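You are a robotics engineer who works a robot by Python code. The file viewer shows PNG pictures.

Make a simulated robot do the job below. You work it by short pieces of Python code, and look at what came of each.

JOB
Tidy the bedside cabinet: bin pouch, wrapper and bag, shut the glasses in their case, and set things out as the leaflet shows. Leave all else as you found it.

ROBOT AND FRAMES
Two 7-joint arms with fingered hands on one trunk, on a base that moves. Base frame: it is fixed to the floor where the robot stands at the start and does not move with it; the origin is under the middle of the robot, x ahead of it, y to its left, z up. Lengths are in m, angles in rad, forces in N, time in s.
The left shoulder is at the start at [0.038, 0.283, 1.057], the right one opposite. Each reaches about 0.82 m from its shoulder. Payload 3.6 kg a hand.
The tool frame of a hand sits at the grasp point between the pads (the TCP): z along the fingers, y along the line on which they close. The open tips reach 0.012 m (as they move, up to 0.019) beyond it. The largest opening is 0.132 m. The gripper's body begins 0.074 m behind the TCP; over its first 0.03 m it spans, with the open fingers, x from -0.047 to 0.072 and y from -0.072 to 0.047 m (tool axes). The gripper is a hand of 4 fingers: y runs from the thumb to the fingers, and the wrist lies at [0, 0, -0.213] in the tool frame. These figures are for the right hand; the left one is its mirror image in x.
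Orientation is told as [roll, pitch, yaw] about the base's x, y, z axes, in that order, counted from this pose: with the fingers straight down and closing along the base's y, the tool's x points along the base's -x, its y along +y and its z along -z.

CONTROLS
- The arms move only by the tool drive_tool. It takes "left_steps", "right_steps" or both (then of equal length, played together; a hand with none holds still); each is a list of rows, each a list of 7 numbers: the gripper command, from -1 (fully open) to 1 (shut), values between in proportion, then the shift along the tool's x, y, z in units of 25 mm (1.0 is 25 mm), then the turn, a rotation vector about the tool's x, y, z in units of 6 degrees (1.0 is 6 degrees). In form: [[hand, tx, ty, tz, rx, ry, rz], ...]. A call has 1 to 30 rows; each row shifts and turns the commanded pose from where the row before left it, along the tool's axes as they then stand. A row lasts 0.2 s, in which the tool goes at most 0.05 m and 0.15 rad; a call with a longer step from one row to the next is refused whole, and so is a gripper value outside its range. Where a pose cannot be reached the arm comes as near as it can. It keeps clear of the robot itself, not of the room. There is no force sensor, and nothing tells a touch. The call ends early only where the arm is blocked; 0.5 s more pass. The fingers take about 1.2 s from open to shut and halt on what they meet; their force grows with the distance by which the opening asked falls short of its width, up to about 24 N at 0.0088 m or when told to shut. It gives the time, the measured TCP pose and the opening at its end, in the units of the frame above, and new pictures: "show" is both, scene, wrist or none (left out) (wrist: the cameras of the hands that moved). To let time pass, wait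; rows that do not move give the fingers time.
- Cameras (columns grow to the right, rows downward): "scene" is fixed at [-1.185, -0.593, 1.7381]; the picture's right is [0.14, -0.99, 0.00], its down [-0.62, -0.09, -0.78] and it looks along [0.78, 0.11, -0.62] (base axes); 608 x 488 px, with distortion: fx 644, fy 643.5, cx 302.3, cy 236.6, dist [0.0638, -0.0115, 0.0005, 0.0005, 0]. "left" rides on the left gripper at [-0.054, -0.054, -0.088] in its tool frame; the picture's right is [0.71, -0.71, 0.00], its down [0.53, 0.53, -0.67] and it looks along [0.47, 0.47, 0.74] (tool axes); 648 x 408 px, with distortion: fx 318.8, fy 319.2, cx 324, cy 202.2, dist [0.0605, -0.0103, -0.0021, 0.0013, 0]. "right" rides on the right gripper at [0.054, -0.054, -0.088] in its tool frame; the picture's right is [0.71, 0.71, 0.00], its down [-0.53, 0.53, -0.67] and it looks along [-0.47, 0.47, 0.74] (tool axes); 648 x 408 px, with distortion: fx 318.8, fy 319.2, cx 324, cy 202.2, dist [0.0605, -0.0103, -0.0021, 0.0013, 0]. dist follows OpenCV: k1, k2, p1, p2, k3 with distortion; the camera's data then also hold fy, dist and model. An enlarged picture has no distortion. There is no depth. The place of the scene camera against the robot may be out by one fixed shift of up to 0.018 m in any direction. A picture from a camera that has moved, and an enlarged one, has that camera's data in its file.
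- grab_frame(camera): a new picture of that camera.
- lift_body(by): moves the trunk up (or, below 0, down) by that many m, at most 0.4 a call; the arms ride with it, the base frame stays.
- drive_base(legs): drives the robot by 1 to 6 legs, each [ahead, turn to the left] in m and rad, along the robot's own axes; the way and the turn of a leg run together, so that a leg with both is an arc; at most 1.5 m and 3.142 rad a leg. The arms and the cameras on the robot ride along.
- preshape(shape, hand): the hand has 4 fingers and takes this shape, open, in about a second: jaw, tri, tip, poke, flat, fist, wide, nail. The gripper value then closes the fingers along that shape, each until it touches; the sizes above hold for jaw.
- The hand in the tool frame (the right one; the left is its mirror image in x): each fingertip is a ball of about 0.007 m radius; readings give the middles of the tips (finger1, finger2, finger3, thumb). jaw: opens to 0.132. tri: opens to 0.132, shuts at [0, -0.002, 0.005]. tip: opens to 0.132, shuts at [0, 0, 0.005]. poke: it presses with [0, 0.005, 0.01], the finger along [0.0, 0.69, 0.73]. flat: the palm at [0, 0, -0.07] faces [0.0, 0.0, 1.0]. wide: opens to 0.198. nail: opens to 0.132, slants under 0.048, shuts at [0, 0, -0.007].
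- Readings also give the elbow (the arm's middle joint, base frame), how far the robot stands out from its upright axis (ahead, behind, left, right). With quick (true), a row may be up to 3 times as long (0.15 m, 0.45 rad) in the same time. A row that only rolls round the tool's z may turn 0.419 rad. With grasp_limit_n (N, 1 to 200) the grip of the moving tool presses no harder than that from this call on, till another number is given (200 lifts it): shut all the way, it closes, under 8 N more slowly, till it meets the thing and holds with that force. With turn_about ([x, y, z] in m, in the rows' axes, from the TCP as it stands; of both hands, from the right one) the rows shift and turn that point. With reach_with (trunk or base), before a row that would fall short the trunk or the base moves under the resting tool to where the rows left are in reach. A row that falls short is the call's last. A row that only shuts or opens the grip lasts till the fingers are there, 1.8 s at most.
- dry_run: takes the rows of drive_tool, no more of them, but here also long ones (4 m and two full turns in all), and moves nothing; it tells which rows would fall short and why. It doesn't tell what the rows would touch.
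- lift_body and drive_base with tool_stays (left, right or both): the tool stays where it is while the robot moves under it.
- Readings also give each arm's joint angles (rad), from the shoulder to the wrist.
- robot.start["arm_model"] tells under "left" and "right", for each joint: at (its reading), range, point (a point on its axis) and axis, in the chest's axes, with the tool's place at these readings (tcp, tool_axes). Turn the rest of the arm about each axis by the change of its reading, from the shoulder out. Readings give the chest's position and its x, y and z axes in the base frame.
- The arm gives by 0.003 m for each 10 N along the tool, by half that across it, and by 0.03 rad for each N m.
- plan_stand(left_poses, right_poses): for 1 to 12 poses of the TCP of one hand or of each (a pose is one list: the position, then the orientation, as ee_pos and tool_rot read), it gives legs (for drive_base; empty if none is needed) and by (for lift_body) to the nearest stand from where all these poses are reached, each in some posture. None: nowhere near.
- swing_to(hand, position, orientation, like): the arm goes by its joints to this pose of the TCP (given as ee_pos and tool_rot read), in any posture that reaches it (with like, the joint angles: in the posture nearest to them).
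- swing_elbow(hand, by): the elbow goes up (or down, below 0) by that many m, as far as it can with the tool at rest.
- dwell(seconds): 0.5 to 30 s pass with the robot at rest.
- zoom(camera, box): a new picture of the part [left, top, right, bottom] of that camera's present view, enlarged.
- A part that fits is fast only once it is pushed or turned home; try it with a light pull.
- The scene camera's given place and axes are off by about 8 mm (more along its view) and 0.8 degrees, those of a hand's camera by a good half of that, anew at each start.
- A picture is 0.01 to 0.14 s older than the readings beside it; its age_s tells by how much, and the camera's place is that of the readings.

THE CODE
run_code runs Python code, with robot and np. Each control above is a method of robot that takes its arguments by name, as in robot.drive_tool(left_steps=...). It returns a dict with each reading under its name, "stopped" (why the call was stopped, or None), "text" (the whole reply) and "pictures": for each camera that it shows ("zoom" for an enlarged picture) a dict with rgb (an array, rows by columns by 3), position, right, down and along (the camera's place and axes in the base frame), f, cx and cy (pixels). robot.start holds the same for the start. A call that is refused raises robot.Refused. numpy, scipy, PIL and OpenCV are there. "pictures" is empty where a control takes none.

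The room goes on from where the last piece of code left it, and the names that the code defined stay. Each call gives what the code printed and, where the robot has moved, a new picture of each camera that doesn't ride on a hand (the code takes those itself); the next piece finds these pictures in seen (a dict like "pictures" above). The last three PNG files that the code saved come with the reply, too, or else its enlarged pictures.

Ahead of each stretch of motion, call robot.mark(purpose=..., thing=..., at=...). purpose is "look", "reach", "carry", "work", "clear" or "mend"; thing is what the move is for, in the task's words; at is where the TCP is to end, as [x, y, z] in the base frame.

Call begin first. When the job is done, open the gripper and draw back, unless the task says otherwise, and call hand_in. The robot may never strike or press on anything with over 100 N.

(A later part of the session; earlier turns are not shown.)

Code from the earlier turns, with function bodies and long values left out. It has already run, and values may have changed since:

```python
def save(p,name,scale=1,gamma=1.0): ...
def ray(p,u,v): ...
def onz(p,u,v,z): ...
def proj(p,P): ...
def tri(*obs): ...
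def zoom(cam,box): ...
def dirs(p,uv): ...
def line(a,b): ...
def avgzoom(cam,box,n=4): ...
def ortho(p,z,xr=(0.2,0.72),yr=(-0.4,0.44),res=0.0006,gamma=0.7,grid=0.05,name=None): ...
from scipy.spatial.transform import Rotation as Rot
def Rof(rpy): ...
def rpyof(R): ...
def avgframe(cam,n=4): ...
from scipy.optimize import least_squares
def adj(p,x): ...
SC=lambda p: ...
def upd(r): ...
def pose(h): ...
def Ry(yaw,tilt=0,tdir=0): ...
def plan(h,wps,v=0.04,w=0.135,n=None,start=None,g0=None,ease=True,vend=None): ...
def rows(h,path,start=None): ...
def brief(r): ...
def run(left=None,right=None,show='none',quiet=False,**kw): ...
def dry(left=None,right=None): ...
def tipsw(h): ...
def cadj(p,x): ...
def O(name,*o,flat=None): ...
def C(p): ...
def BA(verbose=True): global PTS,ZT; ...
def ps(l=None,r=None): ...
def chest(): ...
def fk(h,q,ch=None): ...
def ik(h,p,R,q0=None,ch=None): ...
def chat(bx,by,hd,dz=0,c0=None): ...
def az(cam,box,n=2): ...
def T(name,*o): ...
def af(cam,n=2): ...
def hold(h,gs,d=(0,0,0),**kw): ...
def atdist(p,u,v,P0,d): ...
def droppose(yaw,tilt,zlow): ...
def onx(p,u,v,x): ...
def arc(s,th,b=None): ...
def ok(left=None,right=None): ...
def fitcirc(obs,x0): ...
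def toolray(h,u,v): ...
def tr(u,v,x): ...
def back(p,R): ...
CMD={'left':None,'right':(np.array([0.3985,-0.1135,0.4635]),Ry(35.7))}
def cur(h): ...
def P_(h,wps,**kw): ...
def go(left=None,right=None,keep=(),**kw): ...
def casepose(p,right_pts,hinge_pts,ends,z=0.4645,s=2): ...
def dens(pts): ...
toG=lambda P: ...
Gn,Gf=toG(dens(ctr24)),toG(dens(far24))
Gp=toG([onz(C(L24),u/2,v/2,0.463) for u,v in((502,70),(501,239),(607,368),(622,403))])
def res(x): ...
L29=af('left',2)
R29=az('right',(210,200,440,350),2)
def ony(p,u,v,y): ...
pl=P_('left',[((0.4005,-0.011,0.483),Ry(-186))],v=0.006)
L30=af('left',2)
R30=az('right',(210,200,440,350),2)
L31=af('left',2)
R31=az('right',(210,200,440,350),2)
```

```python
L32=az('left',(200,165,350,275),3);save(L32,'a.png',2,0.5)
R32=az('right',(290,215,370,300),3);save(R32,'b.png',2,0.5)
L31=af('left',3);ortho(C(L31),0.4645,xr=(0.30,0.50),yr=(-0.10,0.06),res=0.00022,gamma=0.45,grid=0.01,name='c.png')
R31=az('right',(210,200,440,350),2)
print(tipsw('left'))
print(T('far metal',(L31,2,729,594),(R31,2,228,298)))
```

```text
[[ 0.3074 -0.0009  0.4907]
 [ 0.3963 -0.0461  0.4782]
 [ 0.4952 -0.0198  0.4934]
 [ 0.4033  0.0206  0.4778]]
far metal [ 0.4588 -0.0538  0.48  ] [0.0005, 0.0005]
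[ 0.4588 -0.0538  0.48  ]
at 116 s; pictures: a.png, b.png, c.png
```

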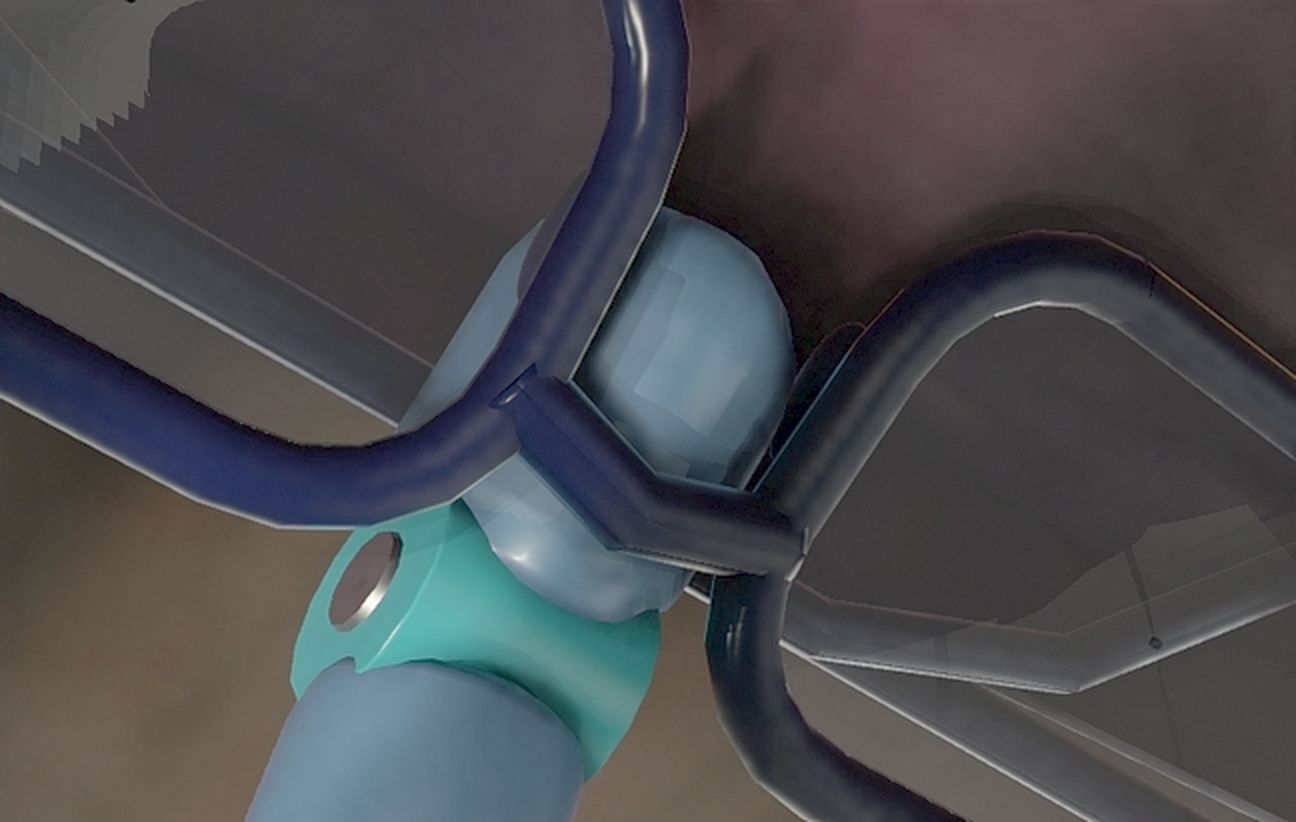

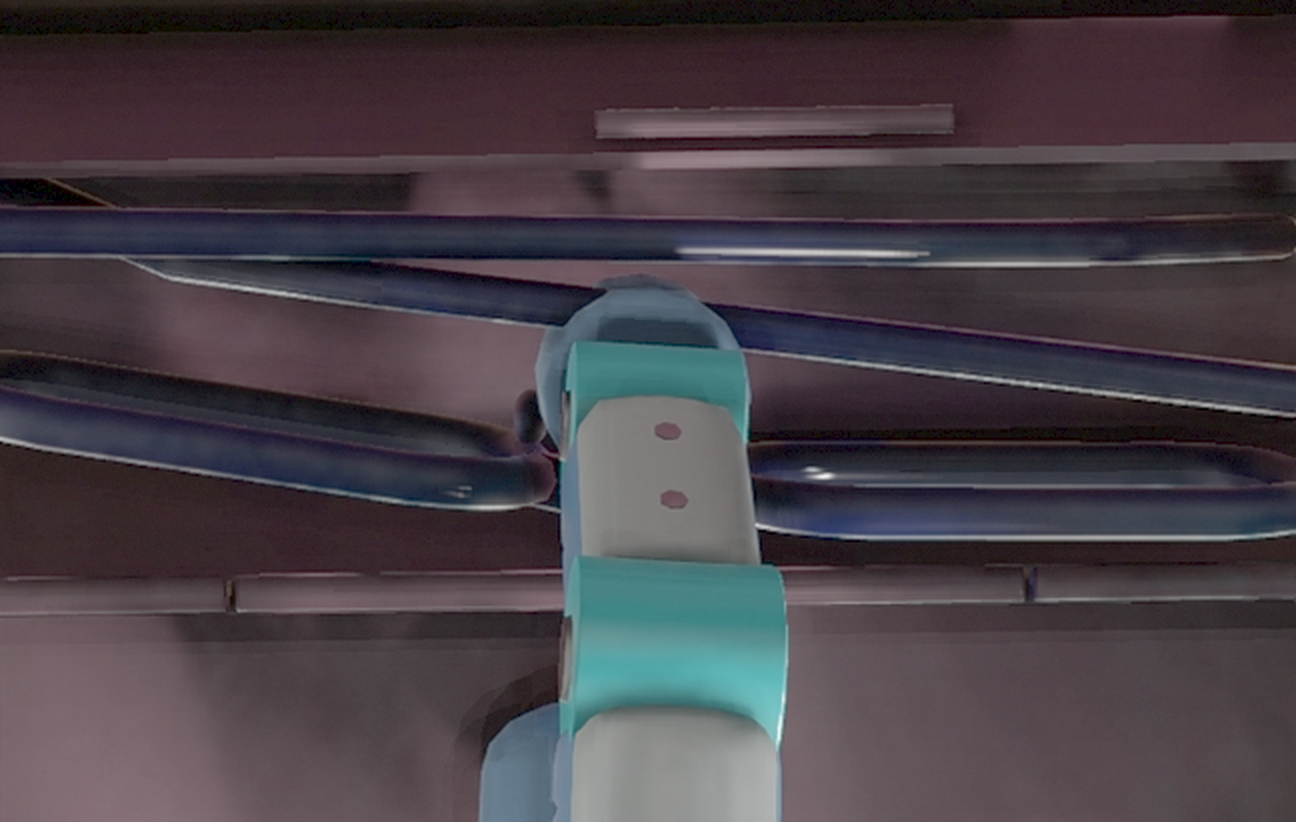

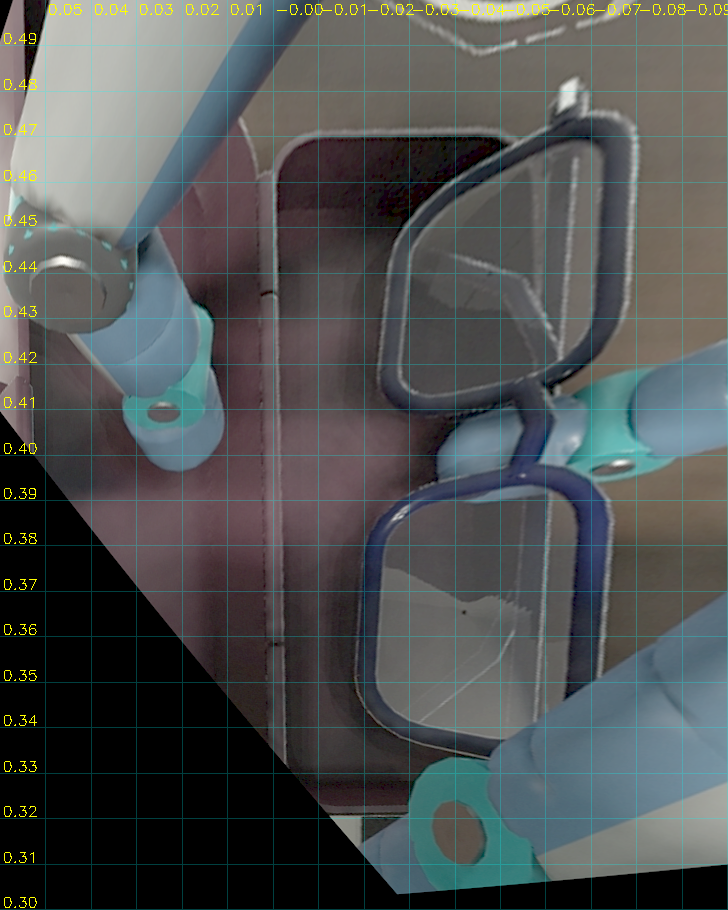

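```python
def fitG(p,on,of,op,x0):
    cL=C(p);op=np.array(op)
    def res(x):
        Rg=Rot.from_rotvec(x[3:]).as_matrix();f=lambda G:proj(cL,G@Rg.T+x[:3])*2
        r=list((f(Gp)-op).ravel())
        for G,o in((Gn,on),(Gf,of)):
            q=f(G);r+=[np.min(np.linalg.norm(q-np.array(k),axis=1)) for k in o]
        return np.array(r)
    s_=least_squares(res,x0,x_scale=[.01,.01,.01,.1,.1,.1]);x=s_.x
    print(x[:3],Rot.from_rotvec(x[3:]).as_euler('xyz',degrees=True),np.abs(s_.fun).round(0));return x
G31=fitG(L31,[(240,250),(280,208),(330,195),(450,262),(520,315),(541,360),(525,410),(470,465),(435,472),(360,432),(295,400)],[(560,520),(580,552),(680,595),(720,585),(752,530),(755,490),(700,445),(650,418),(600,440)],[(378,210),(397,346),(503,456),(530,480)],[0.398,-0.04,0.48,-0.45,0.1,0])
Rg=Rot.from_rotvec(G31[3:]).as_matrix()
for g in ([0.05,-0.017,0],[-0.05,-0.017,0],[0.05,0.017,0],[-0.05,0.017,0],[0.063,-0.009,0],[-0.063,-0.009,0]): print(g,Rg@g+G31[:3])
casepose(R31,[(240,183),(1080,168)],[(640,410)],[(160,215),(1166,205)])
print([ony(R31,u/2,v/2,y) for u,v,y in((228,298,-0.056),(1095,370,-0.052),(226,192,-0.062),(1118,297,-0.058))])
print(Gn.min(0),Gn.max(0),Gf.min(0),Gf.max(0))
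```

```text
[ 0.3969 -0.04    0.4764] [-33.6666   0.7053  -4.7363] [ 4.  0.  4.  2.  1.  1.  6.  9.  2.  1.  0.  3.  3.  3.  1.  7.  1.  1.
 10.  2.  2.  2.  2.  2.  2.  6.  2.  2.]
[0.05, -0.017, 0] [ 0.4456 -0.0582  0.4852]
[-0.05, -0.017, 0] [ 0.346  -0.05    0.4864]
[0.05, 0.017, 0] [ 0.4477 -0.03    0.4664]
[-0.05, 0.017, 0] [ 0.3481 -0.0218  0.4676]
[0.063, -0.009, 0] [ 0.4591 -0.0527  0.4806]
[-0.063, -0.009, 0] [ 0.3335 -0.0423  0.4822]
right wall [array([ 0.4591, -0.0607,  0.4645]), array([ 0.3361, -0.0638,  0.4645])] heading 1.437062511323706 hinge [array([ 0.4004, -0.0038,  0.4645])] ends [array([ 0.4722, -0.0536,  0.4645]), array([ 0.3219, -0.0556,  0.4645])] x mid 0.39706866561267345
[array([ 0.4585, -0.056 ,  0.4821]), array([ 0.337 , -0.052 ,  0.4917]), array([ 0.4604, -0.062 ,  0.4675]), array([ 0.3333, -0.058 ,  0.4837])]
[-0.0581 -0.0163  0.    ] [-0.006   0.0171  0.    ] [ 0.0083 -0.0173  0.    ] [0.0577 0.0177 0.    ]
at 116 s; pictures: none, as the robot has not moved
```

```python
print('tip in R32',proj(C(R32),tipsw('left')[1])*2,'r px',R32['f']*2*0.007/np.linalg.norm(tipsw('left')[1]-R32['position']))
robot.mark(purpose='mend',thing='glasses',at=[0.3985,-0.097,0.497])
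pl=P_('left',[((0.4003,-0.001,0.485),Ry(-181))],v=0.004)
Rf=Ry(45,20,90);gf=-0.58
tipL=np.array([0.3985,-0.062,0.512])
off=(Rf@np.array([0,0.059,0.005])+Rf@np.array([0.059,0,0.005]))/2;print(off,Rf@np.array([0,0.059,0.005]),Rf@np.array([0.059,0,0.005]))
pr=P_('right',[(tipL-off+[0,-0.03,0.015],Rf,gf),(tipL-off,Rf,gf)],v=0.018)
r=go(left=pl,right=pr)
L33=af('left',2);save(L33,'a.png',2,0.5);R33=af('right',2);save(R33,'b.png',2,0.55);print(tipsw('right'),tipsw('left'))
```

```text
tip in R32 [631.8076 414.3013] r px 81.50701701469012
[-0.0417  0.0017 -0.0047] [-0.0417  0.0409  0.0096] [-0.0417 -0.0375 -0.019 ]
left [0.3962, 0.0017, 0.482] [0.012, 0.008, 3.102] w 0.0455 q [1.532, 0.454, -1.351, 1.89, 1.208, -1.538, 0.143] el [0.4181, 0.2916, 0.7146]
right [0.4441, -0.0683, 0.5159] [0.264, -0.245, 0.747] w 0.101 q [1.274, 0.784, -1.021, 2.026, 1.257, -1.349, -0.949] el [0.3693, -0.4248, 0.6929]
t 118.3 chest [0.0798, -0.004, 0.8091] base [0.0092, -0.0015, -0.005] stopped None
left err mm [-4.1  2.7 -3. ] deg [-0.7 -0.4 -1.3] [[-0.0947, -0.0004, -0.0082], [0.0002, 0.03, 0.0052], [0.0955, -0.0005, -0.01], [-0.0001, -0.0313, 0.0065]]
right err mm [ 3.9 -4.6 -0.8] deg [ 0.5  0.4 -0.3] [[0.0592, 0.0013, 0.0056], [-0.0002, 0.051, 0.0086], [-0.0585, 0.0005, 0.0057], [0.0002, -0.0595, 0.0056]]
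[[ 0.401  -0.1045  0.4966]
 [ 0.4084 -0.0312  0.5208]
 [ 0.4854 -0.0274  0.5249]
 [ 0.4857 -0.1061  0.4955]] [[ 0.3015  0.0059  0.4894]
 [ 0.3952 -0.0283  0.4772]
 [ 0.4916 -0.0015  0.4928]
 [ 0.3974  0.0329  0.4751]]
at 119 s; pictures: scene, a.png, b.png
```

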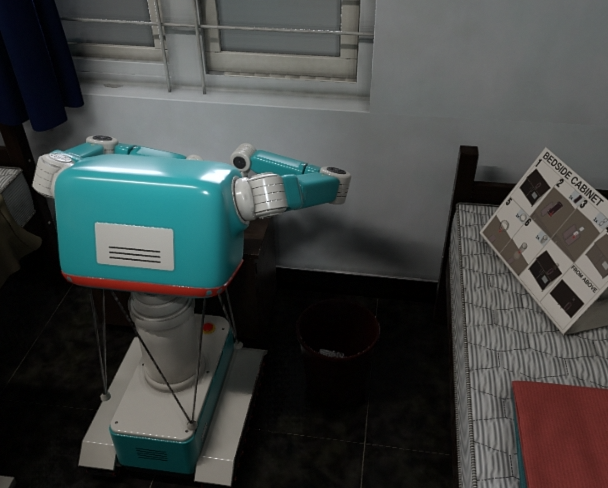

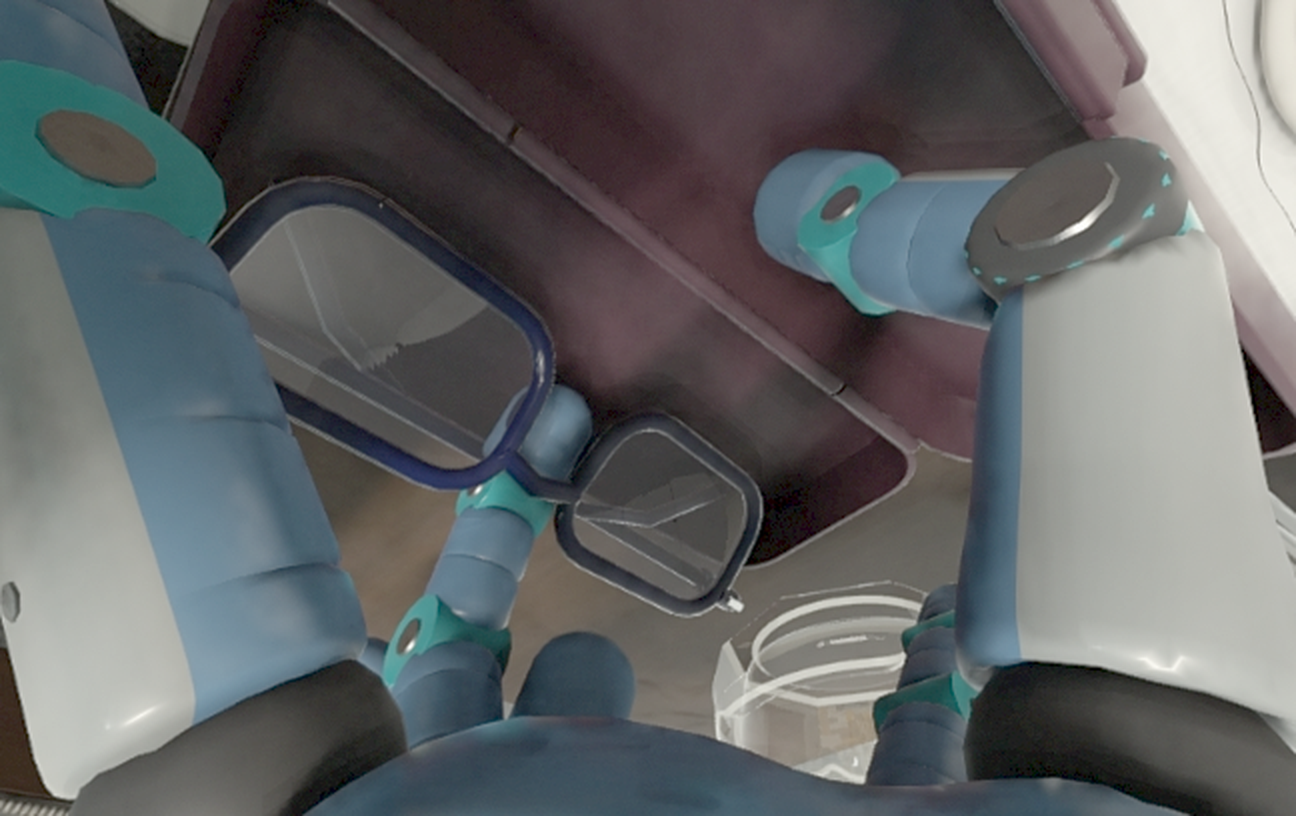

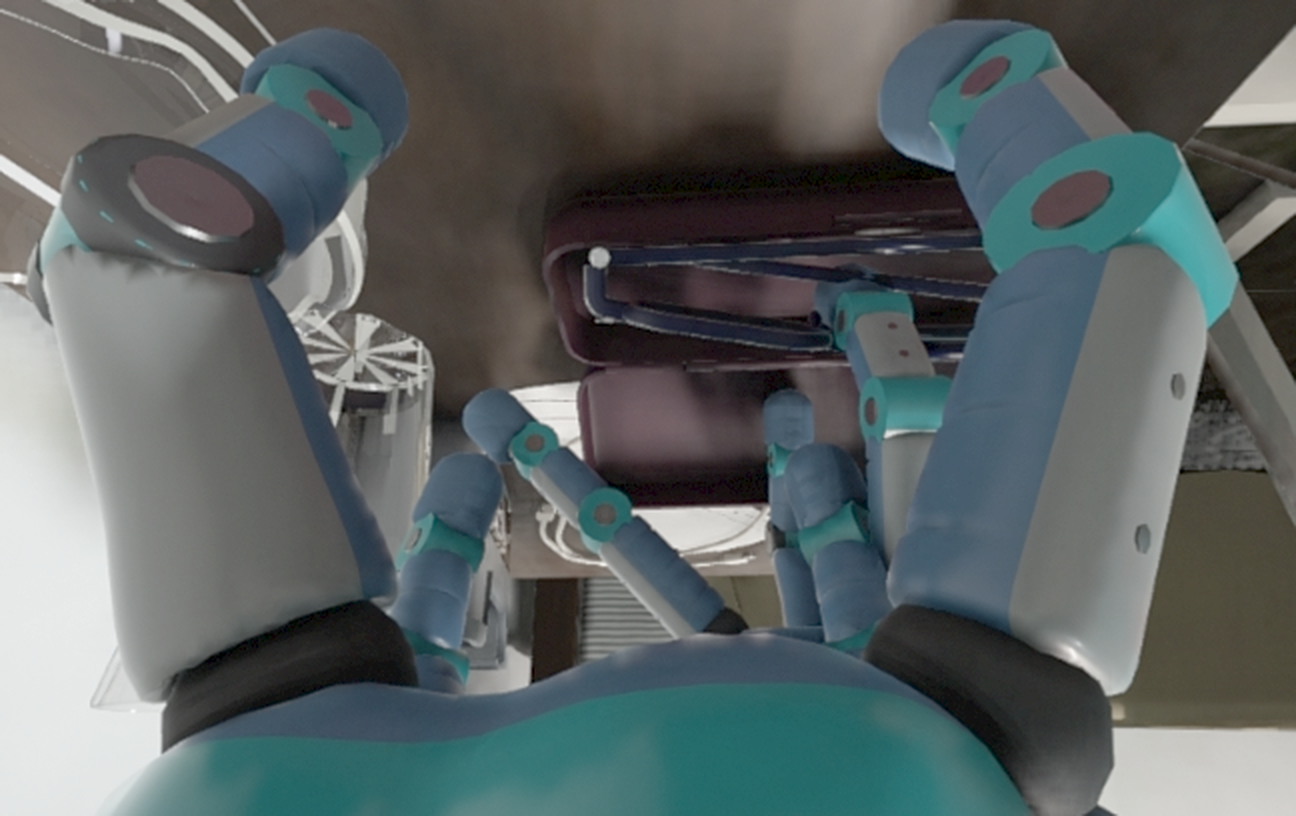

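```python
CMD['right']=(tipL-off,Rf)
off=(Rf@np.array([0,0.059,0.005])+Rf@np.array([-0.059,0,0.005]))/2;print(off)
pr=P_('right',[((0.449,-0.09,0.517),Rf),((0.445,-0.127,0.515),Rf),((0.405,-0.13,0.508),Rf),((0.3985,-0.108,0.505),Rf)],v=0.018)
r=go(right=pr)
L34=af('left',2);save(L34,'a.png',2,0.5);R34=af('right',2);save(R34,'b.png',2,0.55);print(tipsw('right'),tipsw('left'))
```

```text
[0.     0.0409 0.0096]
left [0.4009, -0.001, 0.4826] [-0.001, -0.003, 3.12] w 0.0469 q [1.545, 0.438, -1.342, 1.848, 1.232, -1.548, 0.136] el [0.4211, 0.2867, 0.7171]
right [0.3961, -0.1088, 0.5022] [0.25, -0.243, 0.756] w 0.105 q [1.157, 0.916, -1.026, 2.239, 1.187, -1.332, -0.892] el [0.3402, -0.4649, 0.6866]
t 121.0 chest [0.0798, -0.004, 0.8092] base [0.0092, -0.0015, -0.005] stopped None
right err mm [-2.4 -0.8 -2.8] deg [-0.1 -0.   0.1] [[0.0592, 0.0013, 0.0056], [0.0003, 0.0592, 0.0048], [-0.0585, 0.0005, 0.0057], [0.0002, -0.0595, 0.0056]]
[[ 0.3534 -0.1455  0.483 ]
 [ 0.354  -0.0681  0.5118]
 [ 0.4371 -0.0676  0.511 ]
 [ 0.4381 -0.1465  0.4826]] [[ 0.3061  0.0005  0.4921]
 [ 0.4004 -0.031   0.4774]
 [ 0.4964 -0.0026  0.4923]
 [ 0.4024  0.0286  0.4774]]
at 121 s; pictures: scene, a.png, b.png
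```

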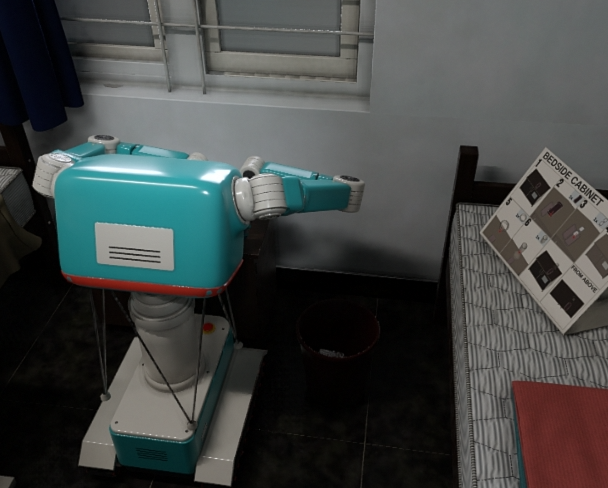

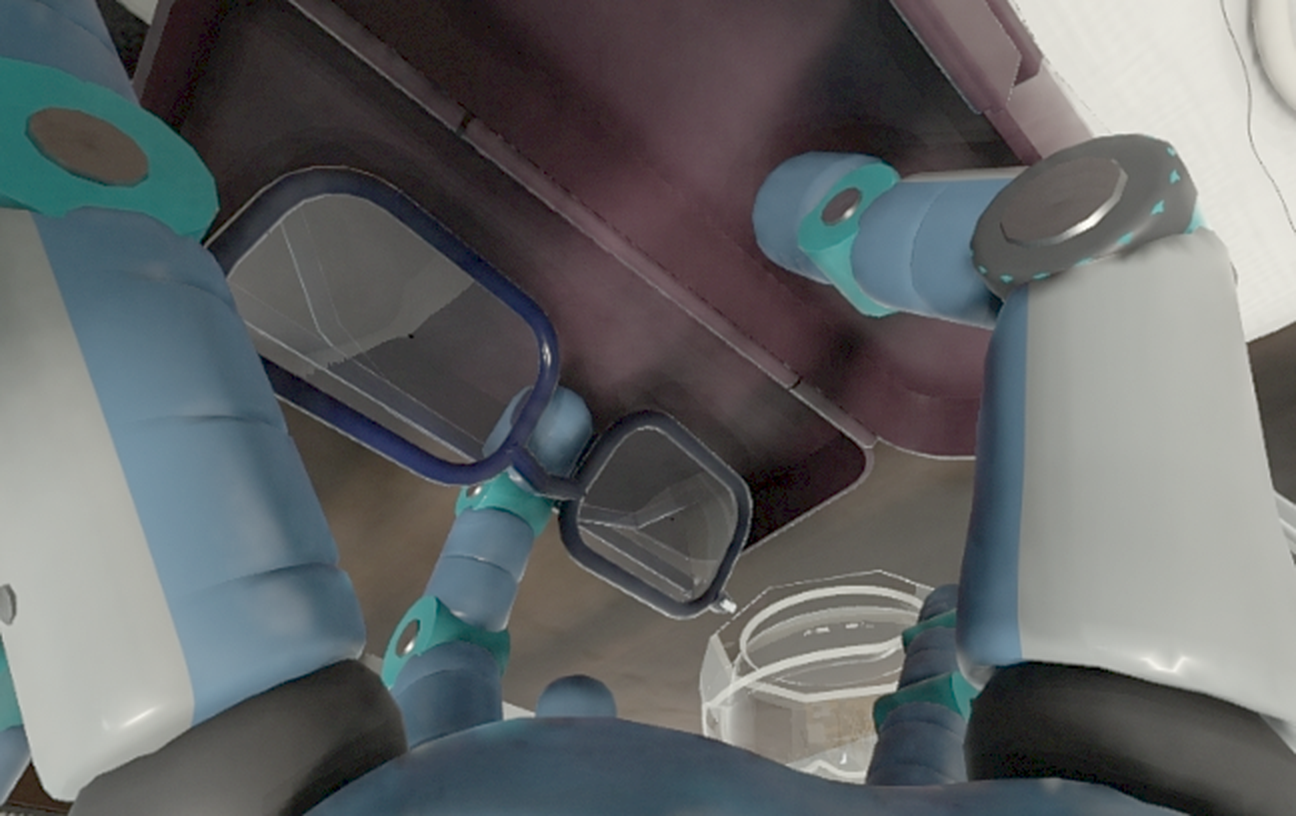

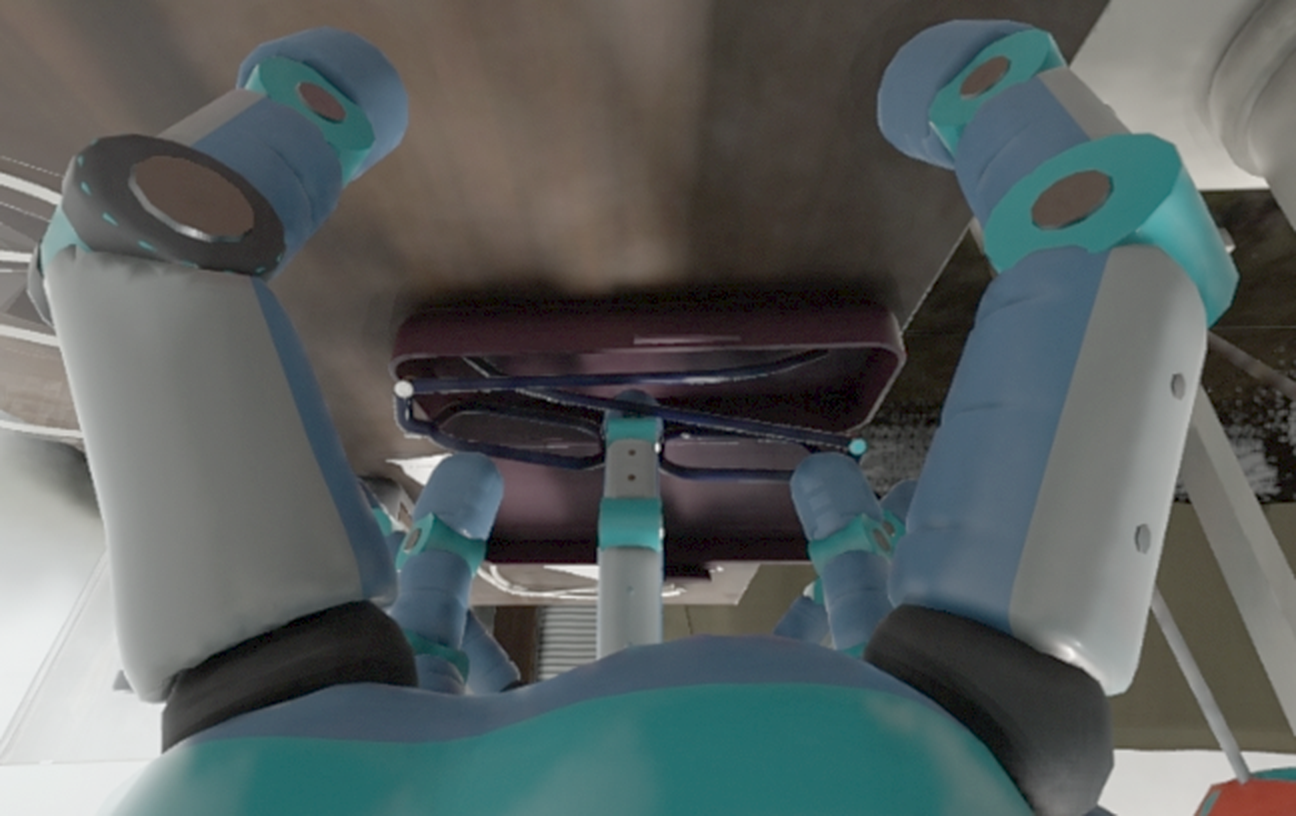

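```python
R34a=az('right',(180,135,470,290),3);save(R34a,'b.png',2.2,0.5)
G34=fitG(L34,[(230,240),(275,198),(330,178),(450,245),(520,305),(546,350),(535,405),(480,468),(445,472),(360,425),(290,388)],[(570,520),(590,560),(680,607),(715,595),(742,540),(742,490),(700,445),(650,418),(610,440)],[(395,195),(411,336),(512,452),(540,485)],G31)
Rg=Rot.from_rotvec(G34[3:]).as_matrix()
for g in ([0.042,-0.017,0],[-0.042,-0.017,0],[0.042,0.017,0],[-0.042,0.017,0],[0.063,-0.009,0],[-0.063,-0.009,0]): print(g,Rg@g+G34[:3])
T('far metal',(L34,2,724,604),(R34,2,412,437))
casepose(R34,[(430,354),(870,346)],[],[(391,368),(906,358)])
print('left frame hinge',onz(C(L34),465/2,122/2,0.4655),onz(C(L34),795/2,381/2,0.4655))
```

```text
[ 0.3988 -0.0261  0.4803] [-49.3032   2.1892  -4.0537] [ 0.  1.  7.  3.  2.  3.  6.  8.  4.  3.  3.  1.  0.  1.  1.  7.  2.  2.
 12.  2.  4.  5.  0.  2.  4.  3.  5.  3.]
[0.042, -0.017, 0] [ 0.4404 -0.0401  0.4916]
[-0.042, -0.017, 0] [ 0.3566 -0.0342  0.4948]
[0.042, 0.017, 0] [ 0.4409 -0.018   0.4658]
[-0.042, 0.017, 0] [ 0.3572 -0.012   0.469 ]
[0.063, -0.009, 0] [ 0.4614 -0.0364  0.4847]
[-0.063, -0.009, 0] [ 0.3358 -0.0275  0.4895]
far metal [ 0.4634 -0.0406  0.4831] [0.0012, 0.0012]
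right wall [array([ 0.4579, -0.0542,  0.4645]), array([ 0.335 , -0.0586,  0.4645])] heading 2.04165064110225 hinge [] ends [array([ 0.4716, -0.0464,  0.4645]), array([ 0.323 , -0.0523,  0.4645])] x mid 0.3973045742991509
left frame hinge [0.3552 0.0046 0.4655] [0.4316 0.0082 0.4655]
at 121 s; pictures: b.png
```

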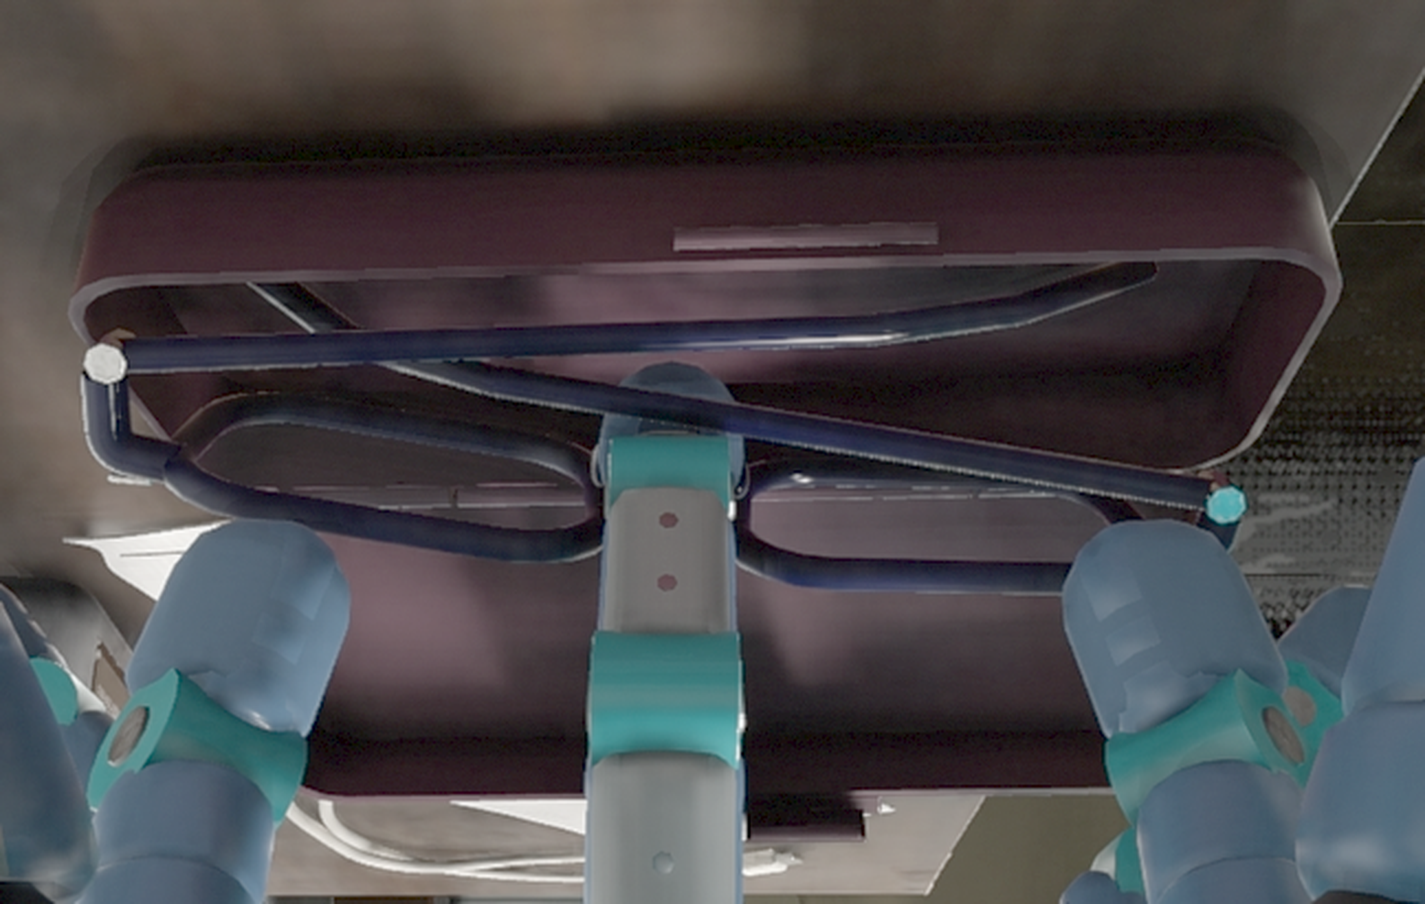

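```python
Rf2=Rot.from_euler('y',2,degrees=True).as_matrix()@Ry(41.5,20,86.5)
off=(Rf2@np.array([0,0.059,0.005])+Rf2@np.array([-0.059,0,0.005]))/2
tip2=np.array([0.399,-0.0465,0.5085])
pr=P_('right',[(tip2-off+[0,-0.006,0.004],Rf2),(tip2-off,Rf2)],v=0.008)
r=go(right=pr)
L35=af('left',2);save(L35,'a.png',2,0.5);R35=az('right',(180,135,470,290),2);save(R35,'b.png',2.2,0.5);print(tipsw('right'),tipsw('left'))
```

```text
left [0.4009, -0.001, 0.4826] [-0.001, -0.003, 3.12] w 0.0472 q [1.545, 0.438, -1.342, 1.848, 1.232, -1.548, 0.136] el [0.4211, 0.2867, 0.7171]
right [0.3969, -0.0867, 0.5011] [0.277, -0.221, 0.69] w 0.105 q [1.175, 0.84, -1.037, 2.199, 1.171, -1.354, -0.801] el [0.3481, -0.4425, 0.6745]
t 122.0 chest [0.0799, -0.004, 0.8091] base [0.0092, -0.0015, -0.005] stopped None
right err mm [0.7 0.6 2.1] deg [ 0.2 -0.1  0.1] [[0.0592, 0.0013, 0.0056], [0.0003, 0.0592, 0.0048], [-0.0585, 0.0005, 0.0057], [0.0002, -0.0595, 0.0056]]
[[ 0.3514 -0.1206  0.4832]
 [ 0.3576 -0.0436  0.5123]
 [ 0.4405 -0.048   0.5087]
 [ 0.4359 -0.1268  0.4799]] [[ 0.3053  0.0016  0.4927]
 [ 0.4004 -0.031   0.4774]
 [ 0.4964 -0.0026  0.4923]
 [ 0.4024  0.0286  0.4774]]
at 122 s; pictures: scene, a.png, b.png
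```

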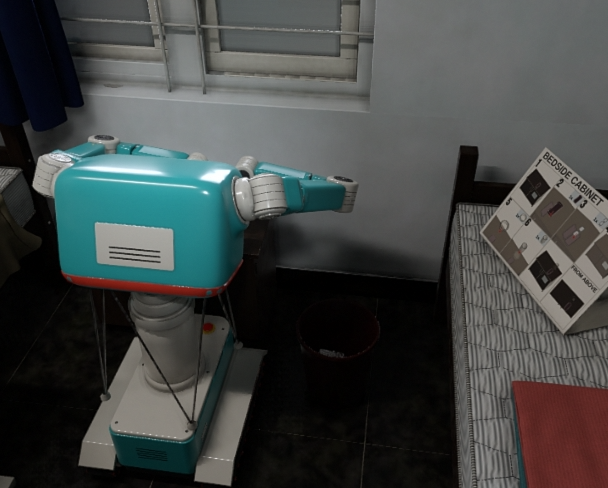

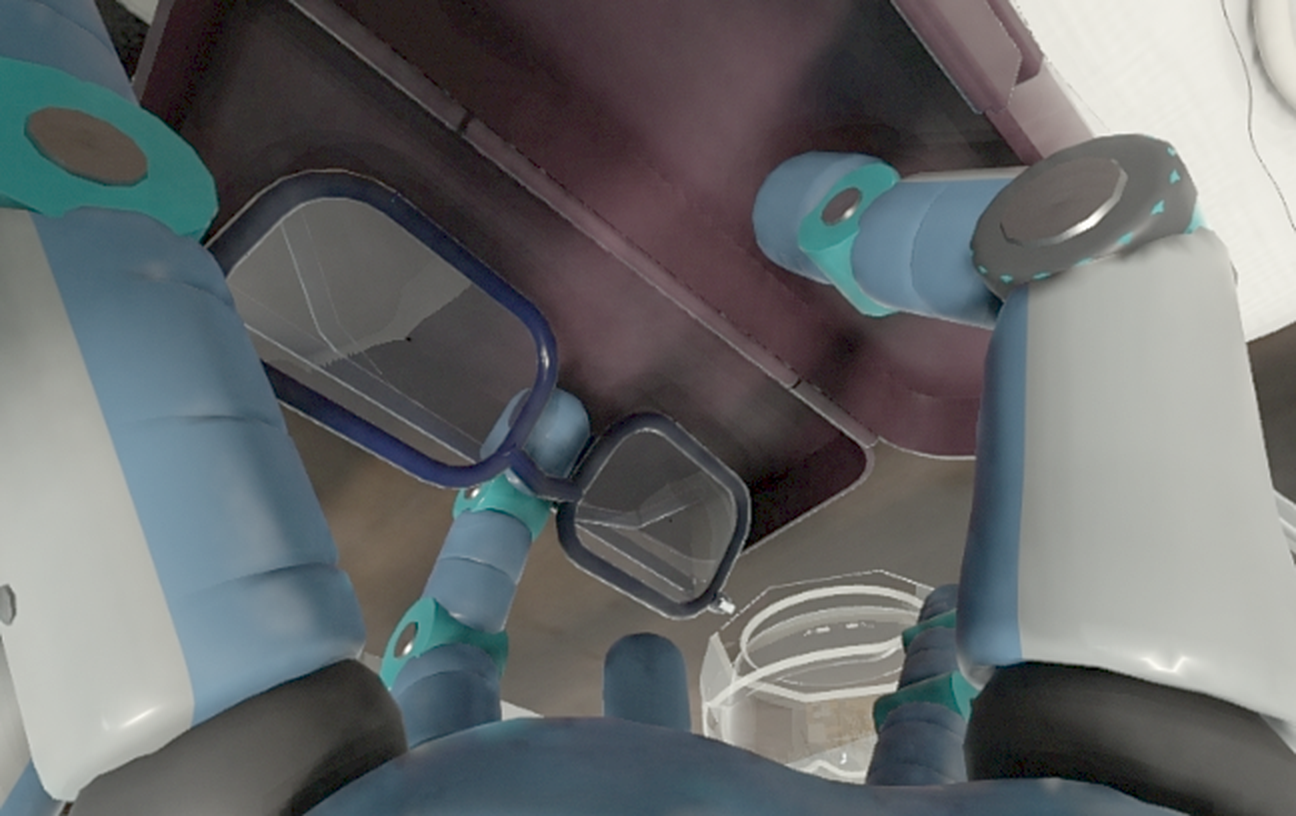

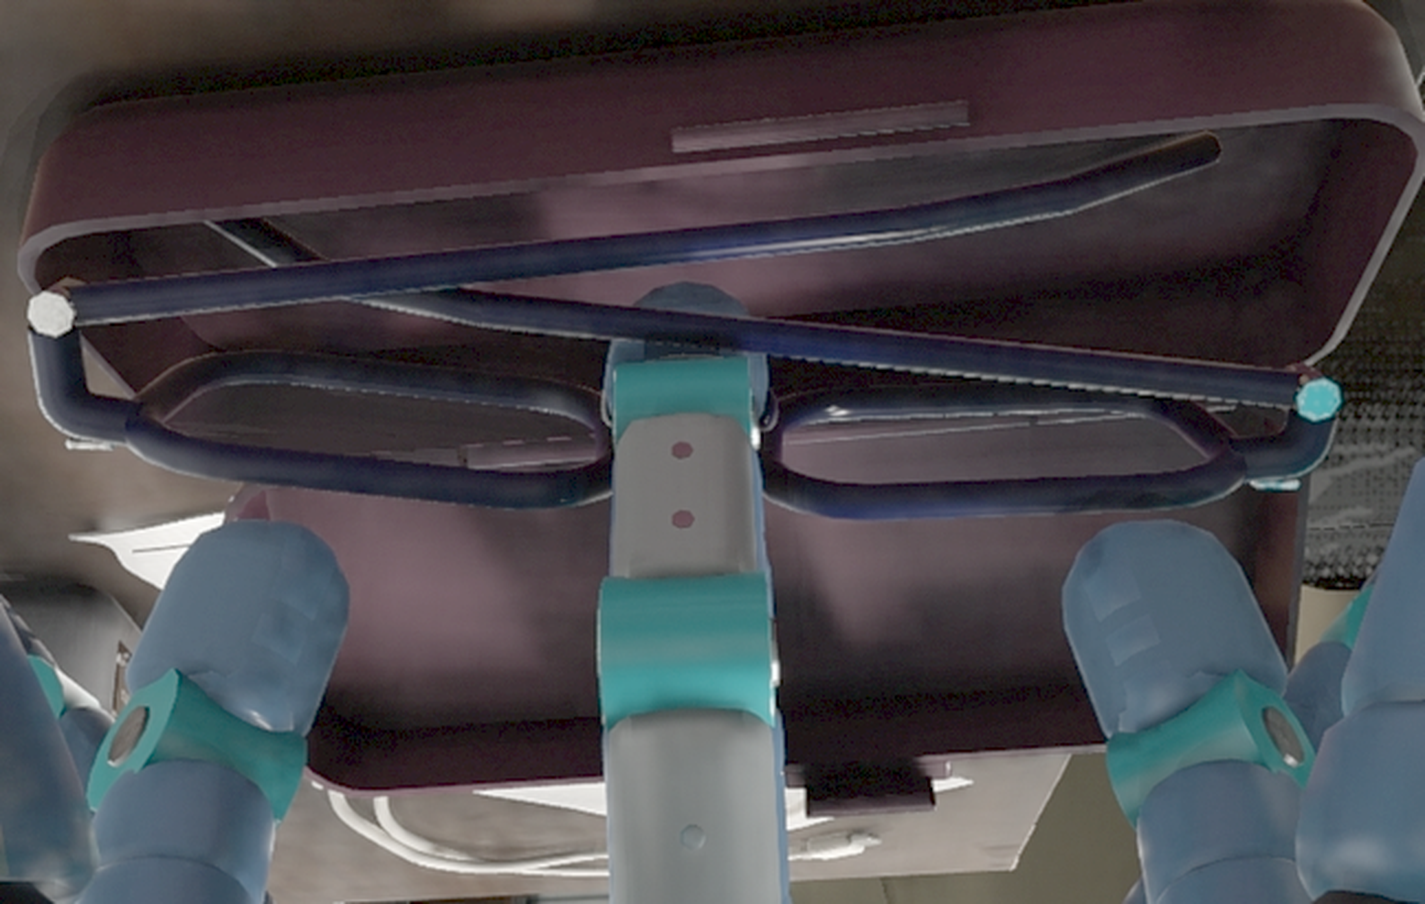

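```python
bl=T('blocker',(L35,2,645,675),(R35,2.2,255,612));bar=T('bar',(L35,2,655,597),(R35,2.2,270,468));print(bl-bar)
d=np.array([0,0.001,-0.005])
pr=P_('right',[(pose('right')[0]+d,None)],v=0.003)
r=go(right=pr)
p0,R0l=pose('left')
pl=P_('left',[(p0+[0,-0.013,0.016],None)],v=0.004)
r=go(left=pl)
L36=af('left',2);save(L36,'a.png',2,0.5);R36=az('right',(180,135,470,290),2);save(R36,'b.png',2.2,0.5);print(tipsw('right'),tipsw('left'))
```

```text
blocker [ 0.4418 -0.0463  0.5051] [0.0006, 0.0006]
bar [ 0.4425 -0.0435  0.4885] [0.0009, 0.0009]
[-0.0007 -0.0028  0.0166]
left [0.4009, -0.001, 0.4826] [-0.001, -0.003, 3.12] w 0.0472 q [1.545, 0.438, -1.342, 1.848, 1.232, -1.548, 0.136] el [0.4211, 0.2867, 0.7171]
right [0.3961, -0.0852, 0.4962] [0.277, -0.223, 0.69] w 0.105 q [1.168, 0.833, -1.045, 2.189, 1.157, -1.346, -0.805] el [0.3489, -0.4436, 0.6715]
t 122.7 chest [0.0799, -0.004, 0.8091] base [0.0092, -0.0015, -0.005] stopped None
right err mm [-0.8  0.5  0.1] deg [ 0.1 -0.1 -0. ] [[0.0592, 0.0013, 0.0056], [0.0003, 0.0592, 0.0048], [-0.0585, 0.0005, 0.0057], [0.0002, -0.0595, 0.0056]]
left [0.3998, -0.0153, 0.5001] [-0.001, -0.003, 3.12] w 0.0472 q [1.578, 0.403, -1.318, 1.827, 1.262, -1.576, 0.15] el [0.422, 0.2719, 0.7258]
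right [0.3961, -0.0855, 0.4962] [0.277, -0.223, 0.69] w 0.1051 q [1.168, 0.833, -1.045, 2.19, 1.159, -1.347, -0.805] el [0.3499, -0.4437, 0.6719]
t 124.7 chest [0.0798, -0.004, 0.8091] base [0.0092, -0.0015, -0.005] stopped None
left err mm [-1.1 -1.3  1.5] deg [-0.  0. -0.] [[-0.0957, -0.0005, -0.0098], [0.0002, 0.03, 0.0052], [0.0955, -0.0005, -0.01], [0.0009, -0.0296, 0.0052]]
[[ 0.3507 -0.1194  0.4782]
 [ 0.3568 -0.0424  0.5074]
 [ 0.4405 -0.0471  0.5051]
 [ 0.4351 -0.1255  0.475 ]] [[ 0.3042 -0.0127  0.5102]
 [ 0.3993 -0.0453  0.4949]
 [ 0.4953 -0.0169  0.5098]
 [ 0.4013  0.0143  0.4949]]
at 125 s; pictures: scene, a.png, b.png
```

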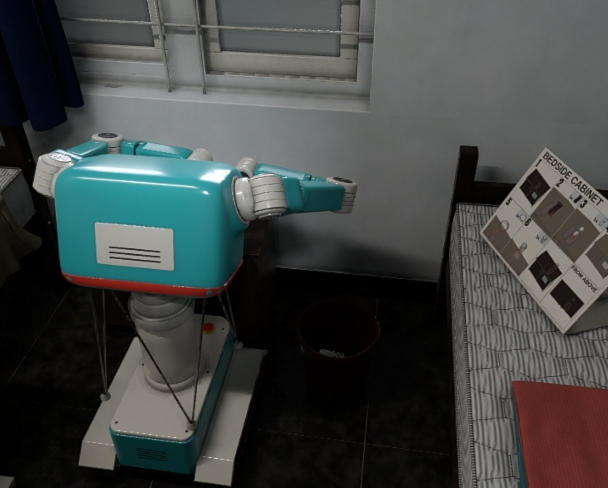

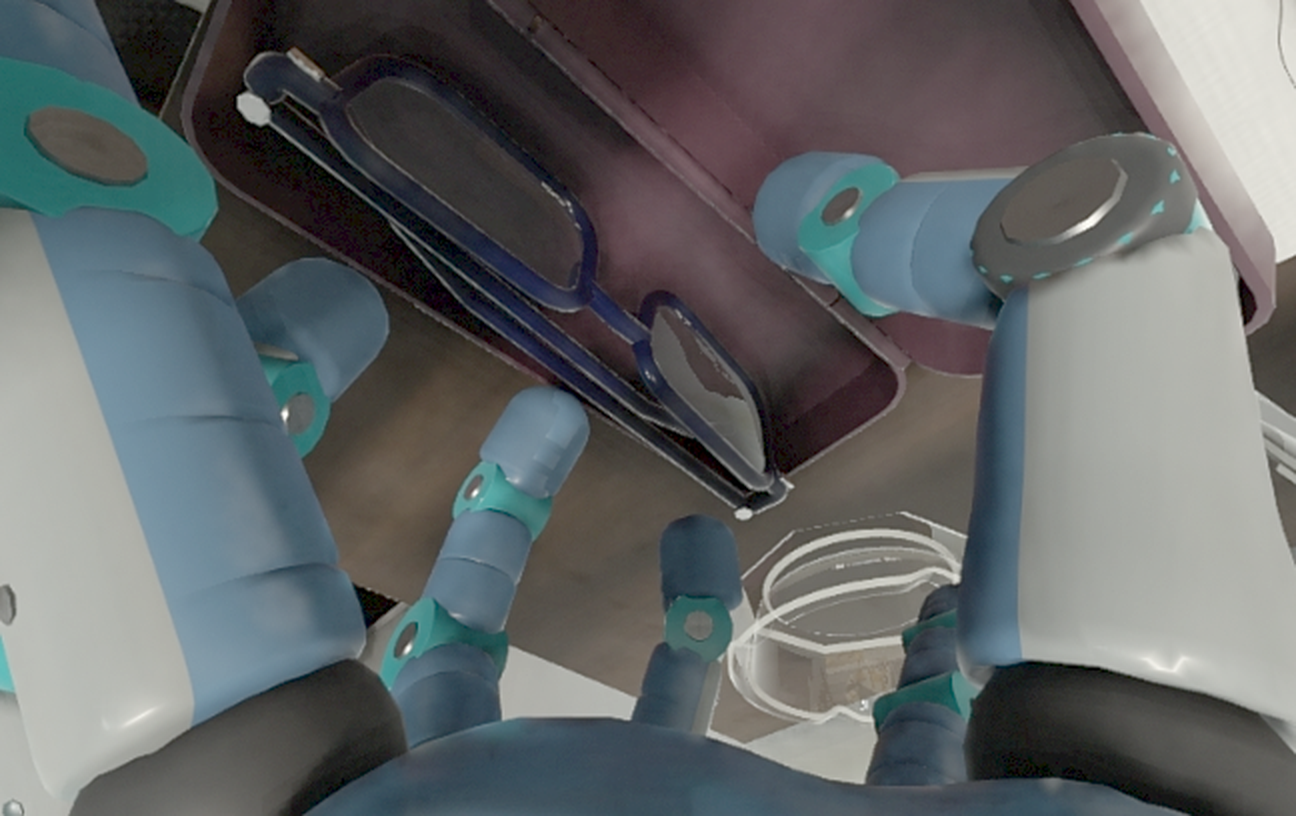

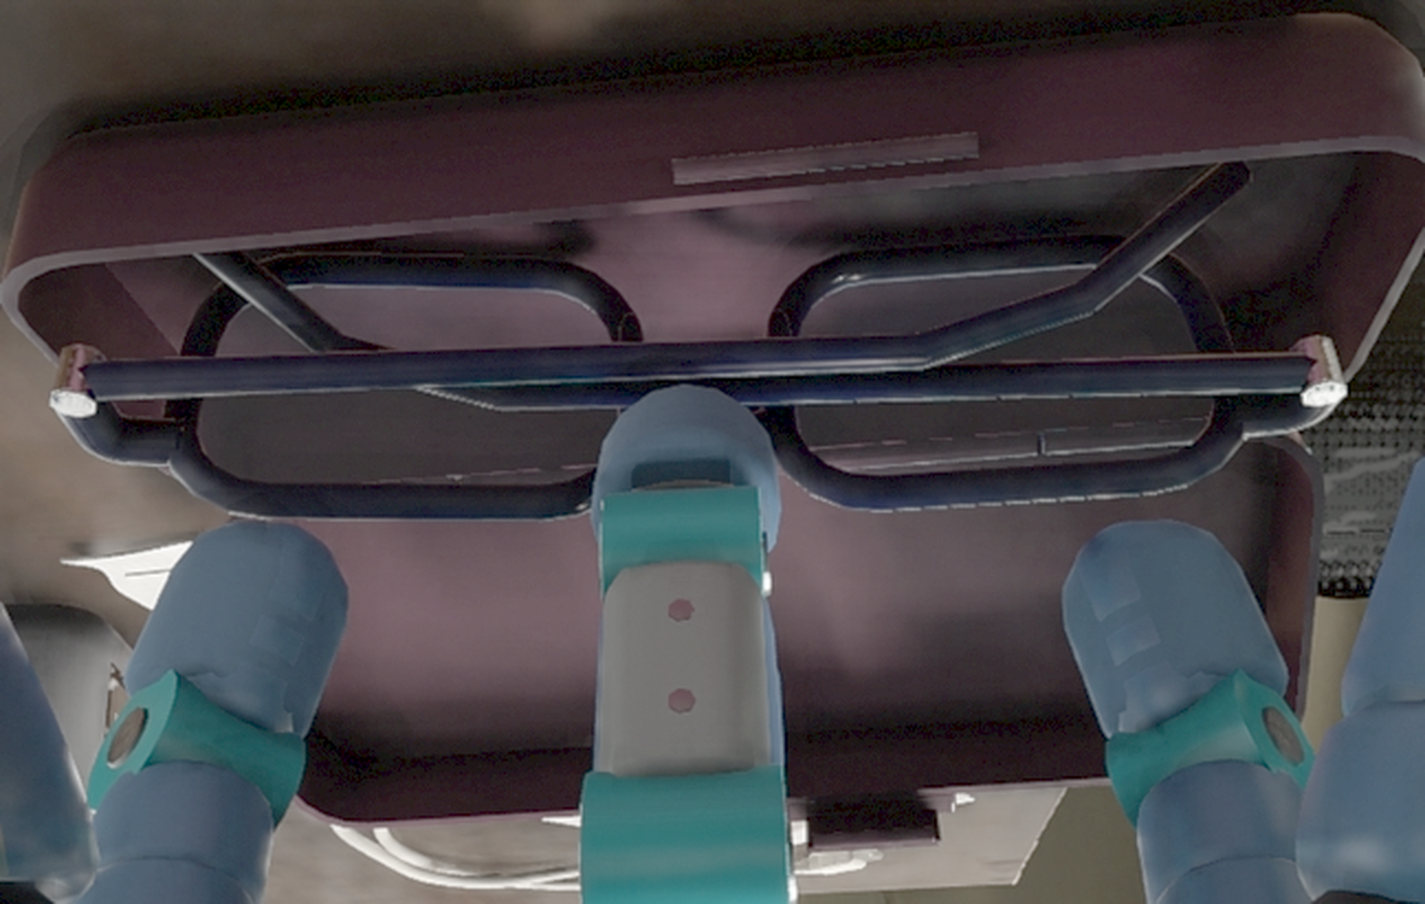

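```python
L36=af('left',3);R36=az('right',(180,135,470,290),3)
hf=T('far hinge top',(L36,2,743,513),(R36,2.2,72,400));hn=T('near hinge top',(L36,2,253,108),(R36,2.2,1322,392))
T('far metal',(L36,2,787,486),(R36,2.2,125,465));T('near metal',(L36,2,305,65),(R36,2.2,1280,437))
T('far top inner corner',(L36,2,648,375),(R36,2.2,570,500));T('near top inner',(L36,2,560,303),(R36,2.2,850,492))
T('near bottom inner',(L36,2,575,205),(R36,2.2,850,278));T('far bottom inner',(L36,2,668,298),(R36,2.2,570,275))
T('bend1',(L36,2,465,305),(R36,2.2,925,355));
print('left frame hinge',onz(C(L36),537/2,25/2,0.4655),onz(C(L36),833/2,301/2,0.4655),'right wall',onz(C(L36),230/2,190/2,0.4645),onz(C(L36),520/2,368/2,0.4645),'ends',onz(C(L36),200/2,60/2,0.4645),onz(C(L36),840/2,446/2,0.4645))
casepose(R36,[(100,255),(1340,143)],[],[(3,290),(1400,290)],s=2.2)
L36a=az('left',(100,10,420,270),3);save(L36a,'a.png',2.3,0.45)
```

```text
far hinge top [ 0.4612 -0.0452  0.4774] [0.0004, 0.0004]
near hinge top [ 0.3321 -0.0322  0.4785] [0.0003, 0.0003]
far metal [ 0.4611 -0.0307  0.4776] [0.0007, 0.0007]
near metal [ 0.3344 -0.0214  0.4783] [0.0004, 0.0004]
far top inner corner [ 0.411  -0.0264  0.4823] [0.0024, 0.0024]
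near top inner [ 0.3834 -0.0241  0.4836] [0.001, 0.001]
near bottom inner [ 0.3809 -0.0204  0.4538] [0.0007, 0.0007]
far bottom inner [ 0.4131 -0.0234  0.4523] [0.0007, 0.0007]
bend1 [ 0.3743 -0.0415  0.4762] [0.0003, 0.0003]
left frame hinge [0.356  0.0031 0.4655] [0.4321 0.0059 0.4655] right wall [ 0.3317 -0.0586  0.4645] [ 0.3952 -0.0557  0.4645] ends [ 0.3204 -0.0397  0.4645] [ 0.471  -0.019   0.4645]
right wall [array([ 0.4579, -0.0516,  0.4645]), array([ 0.3348, -0.0573,  0.4645])] heading 2.679119563174299 hinge [] ends [array([ 0.4705, -0.0462,  0.4645]), array([ 0.3199, -0.0285,  0.4645])] x mid 0.39518397425149987
at 125 s; pictures: a.png
```

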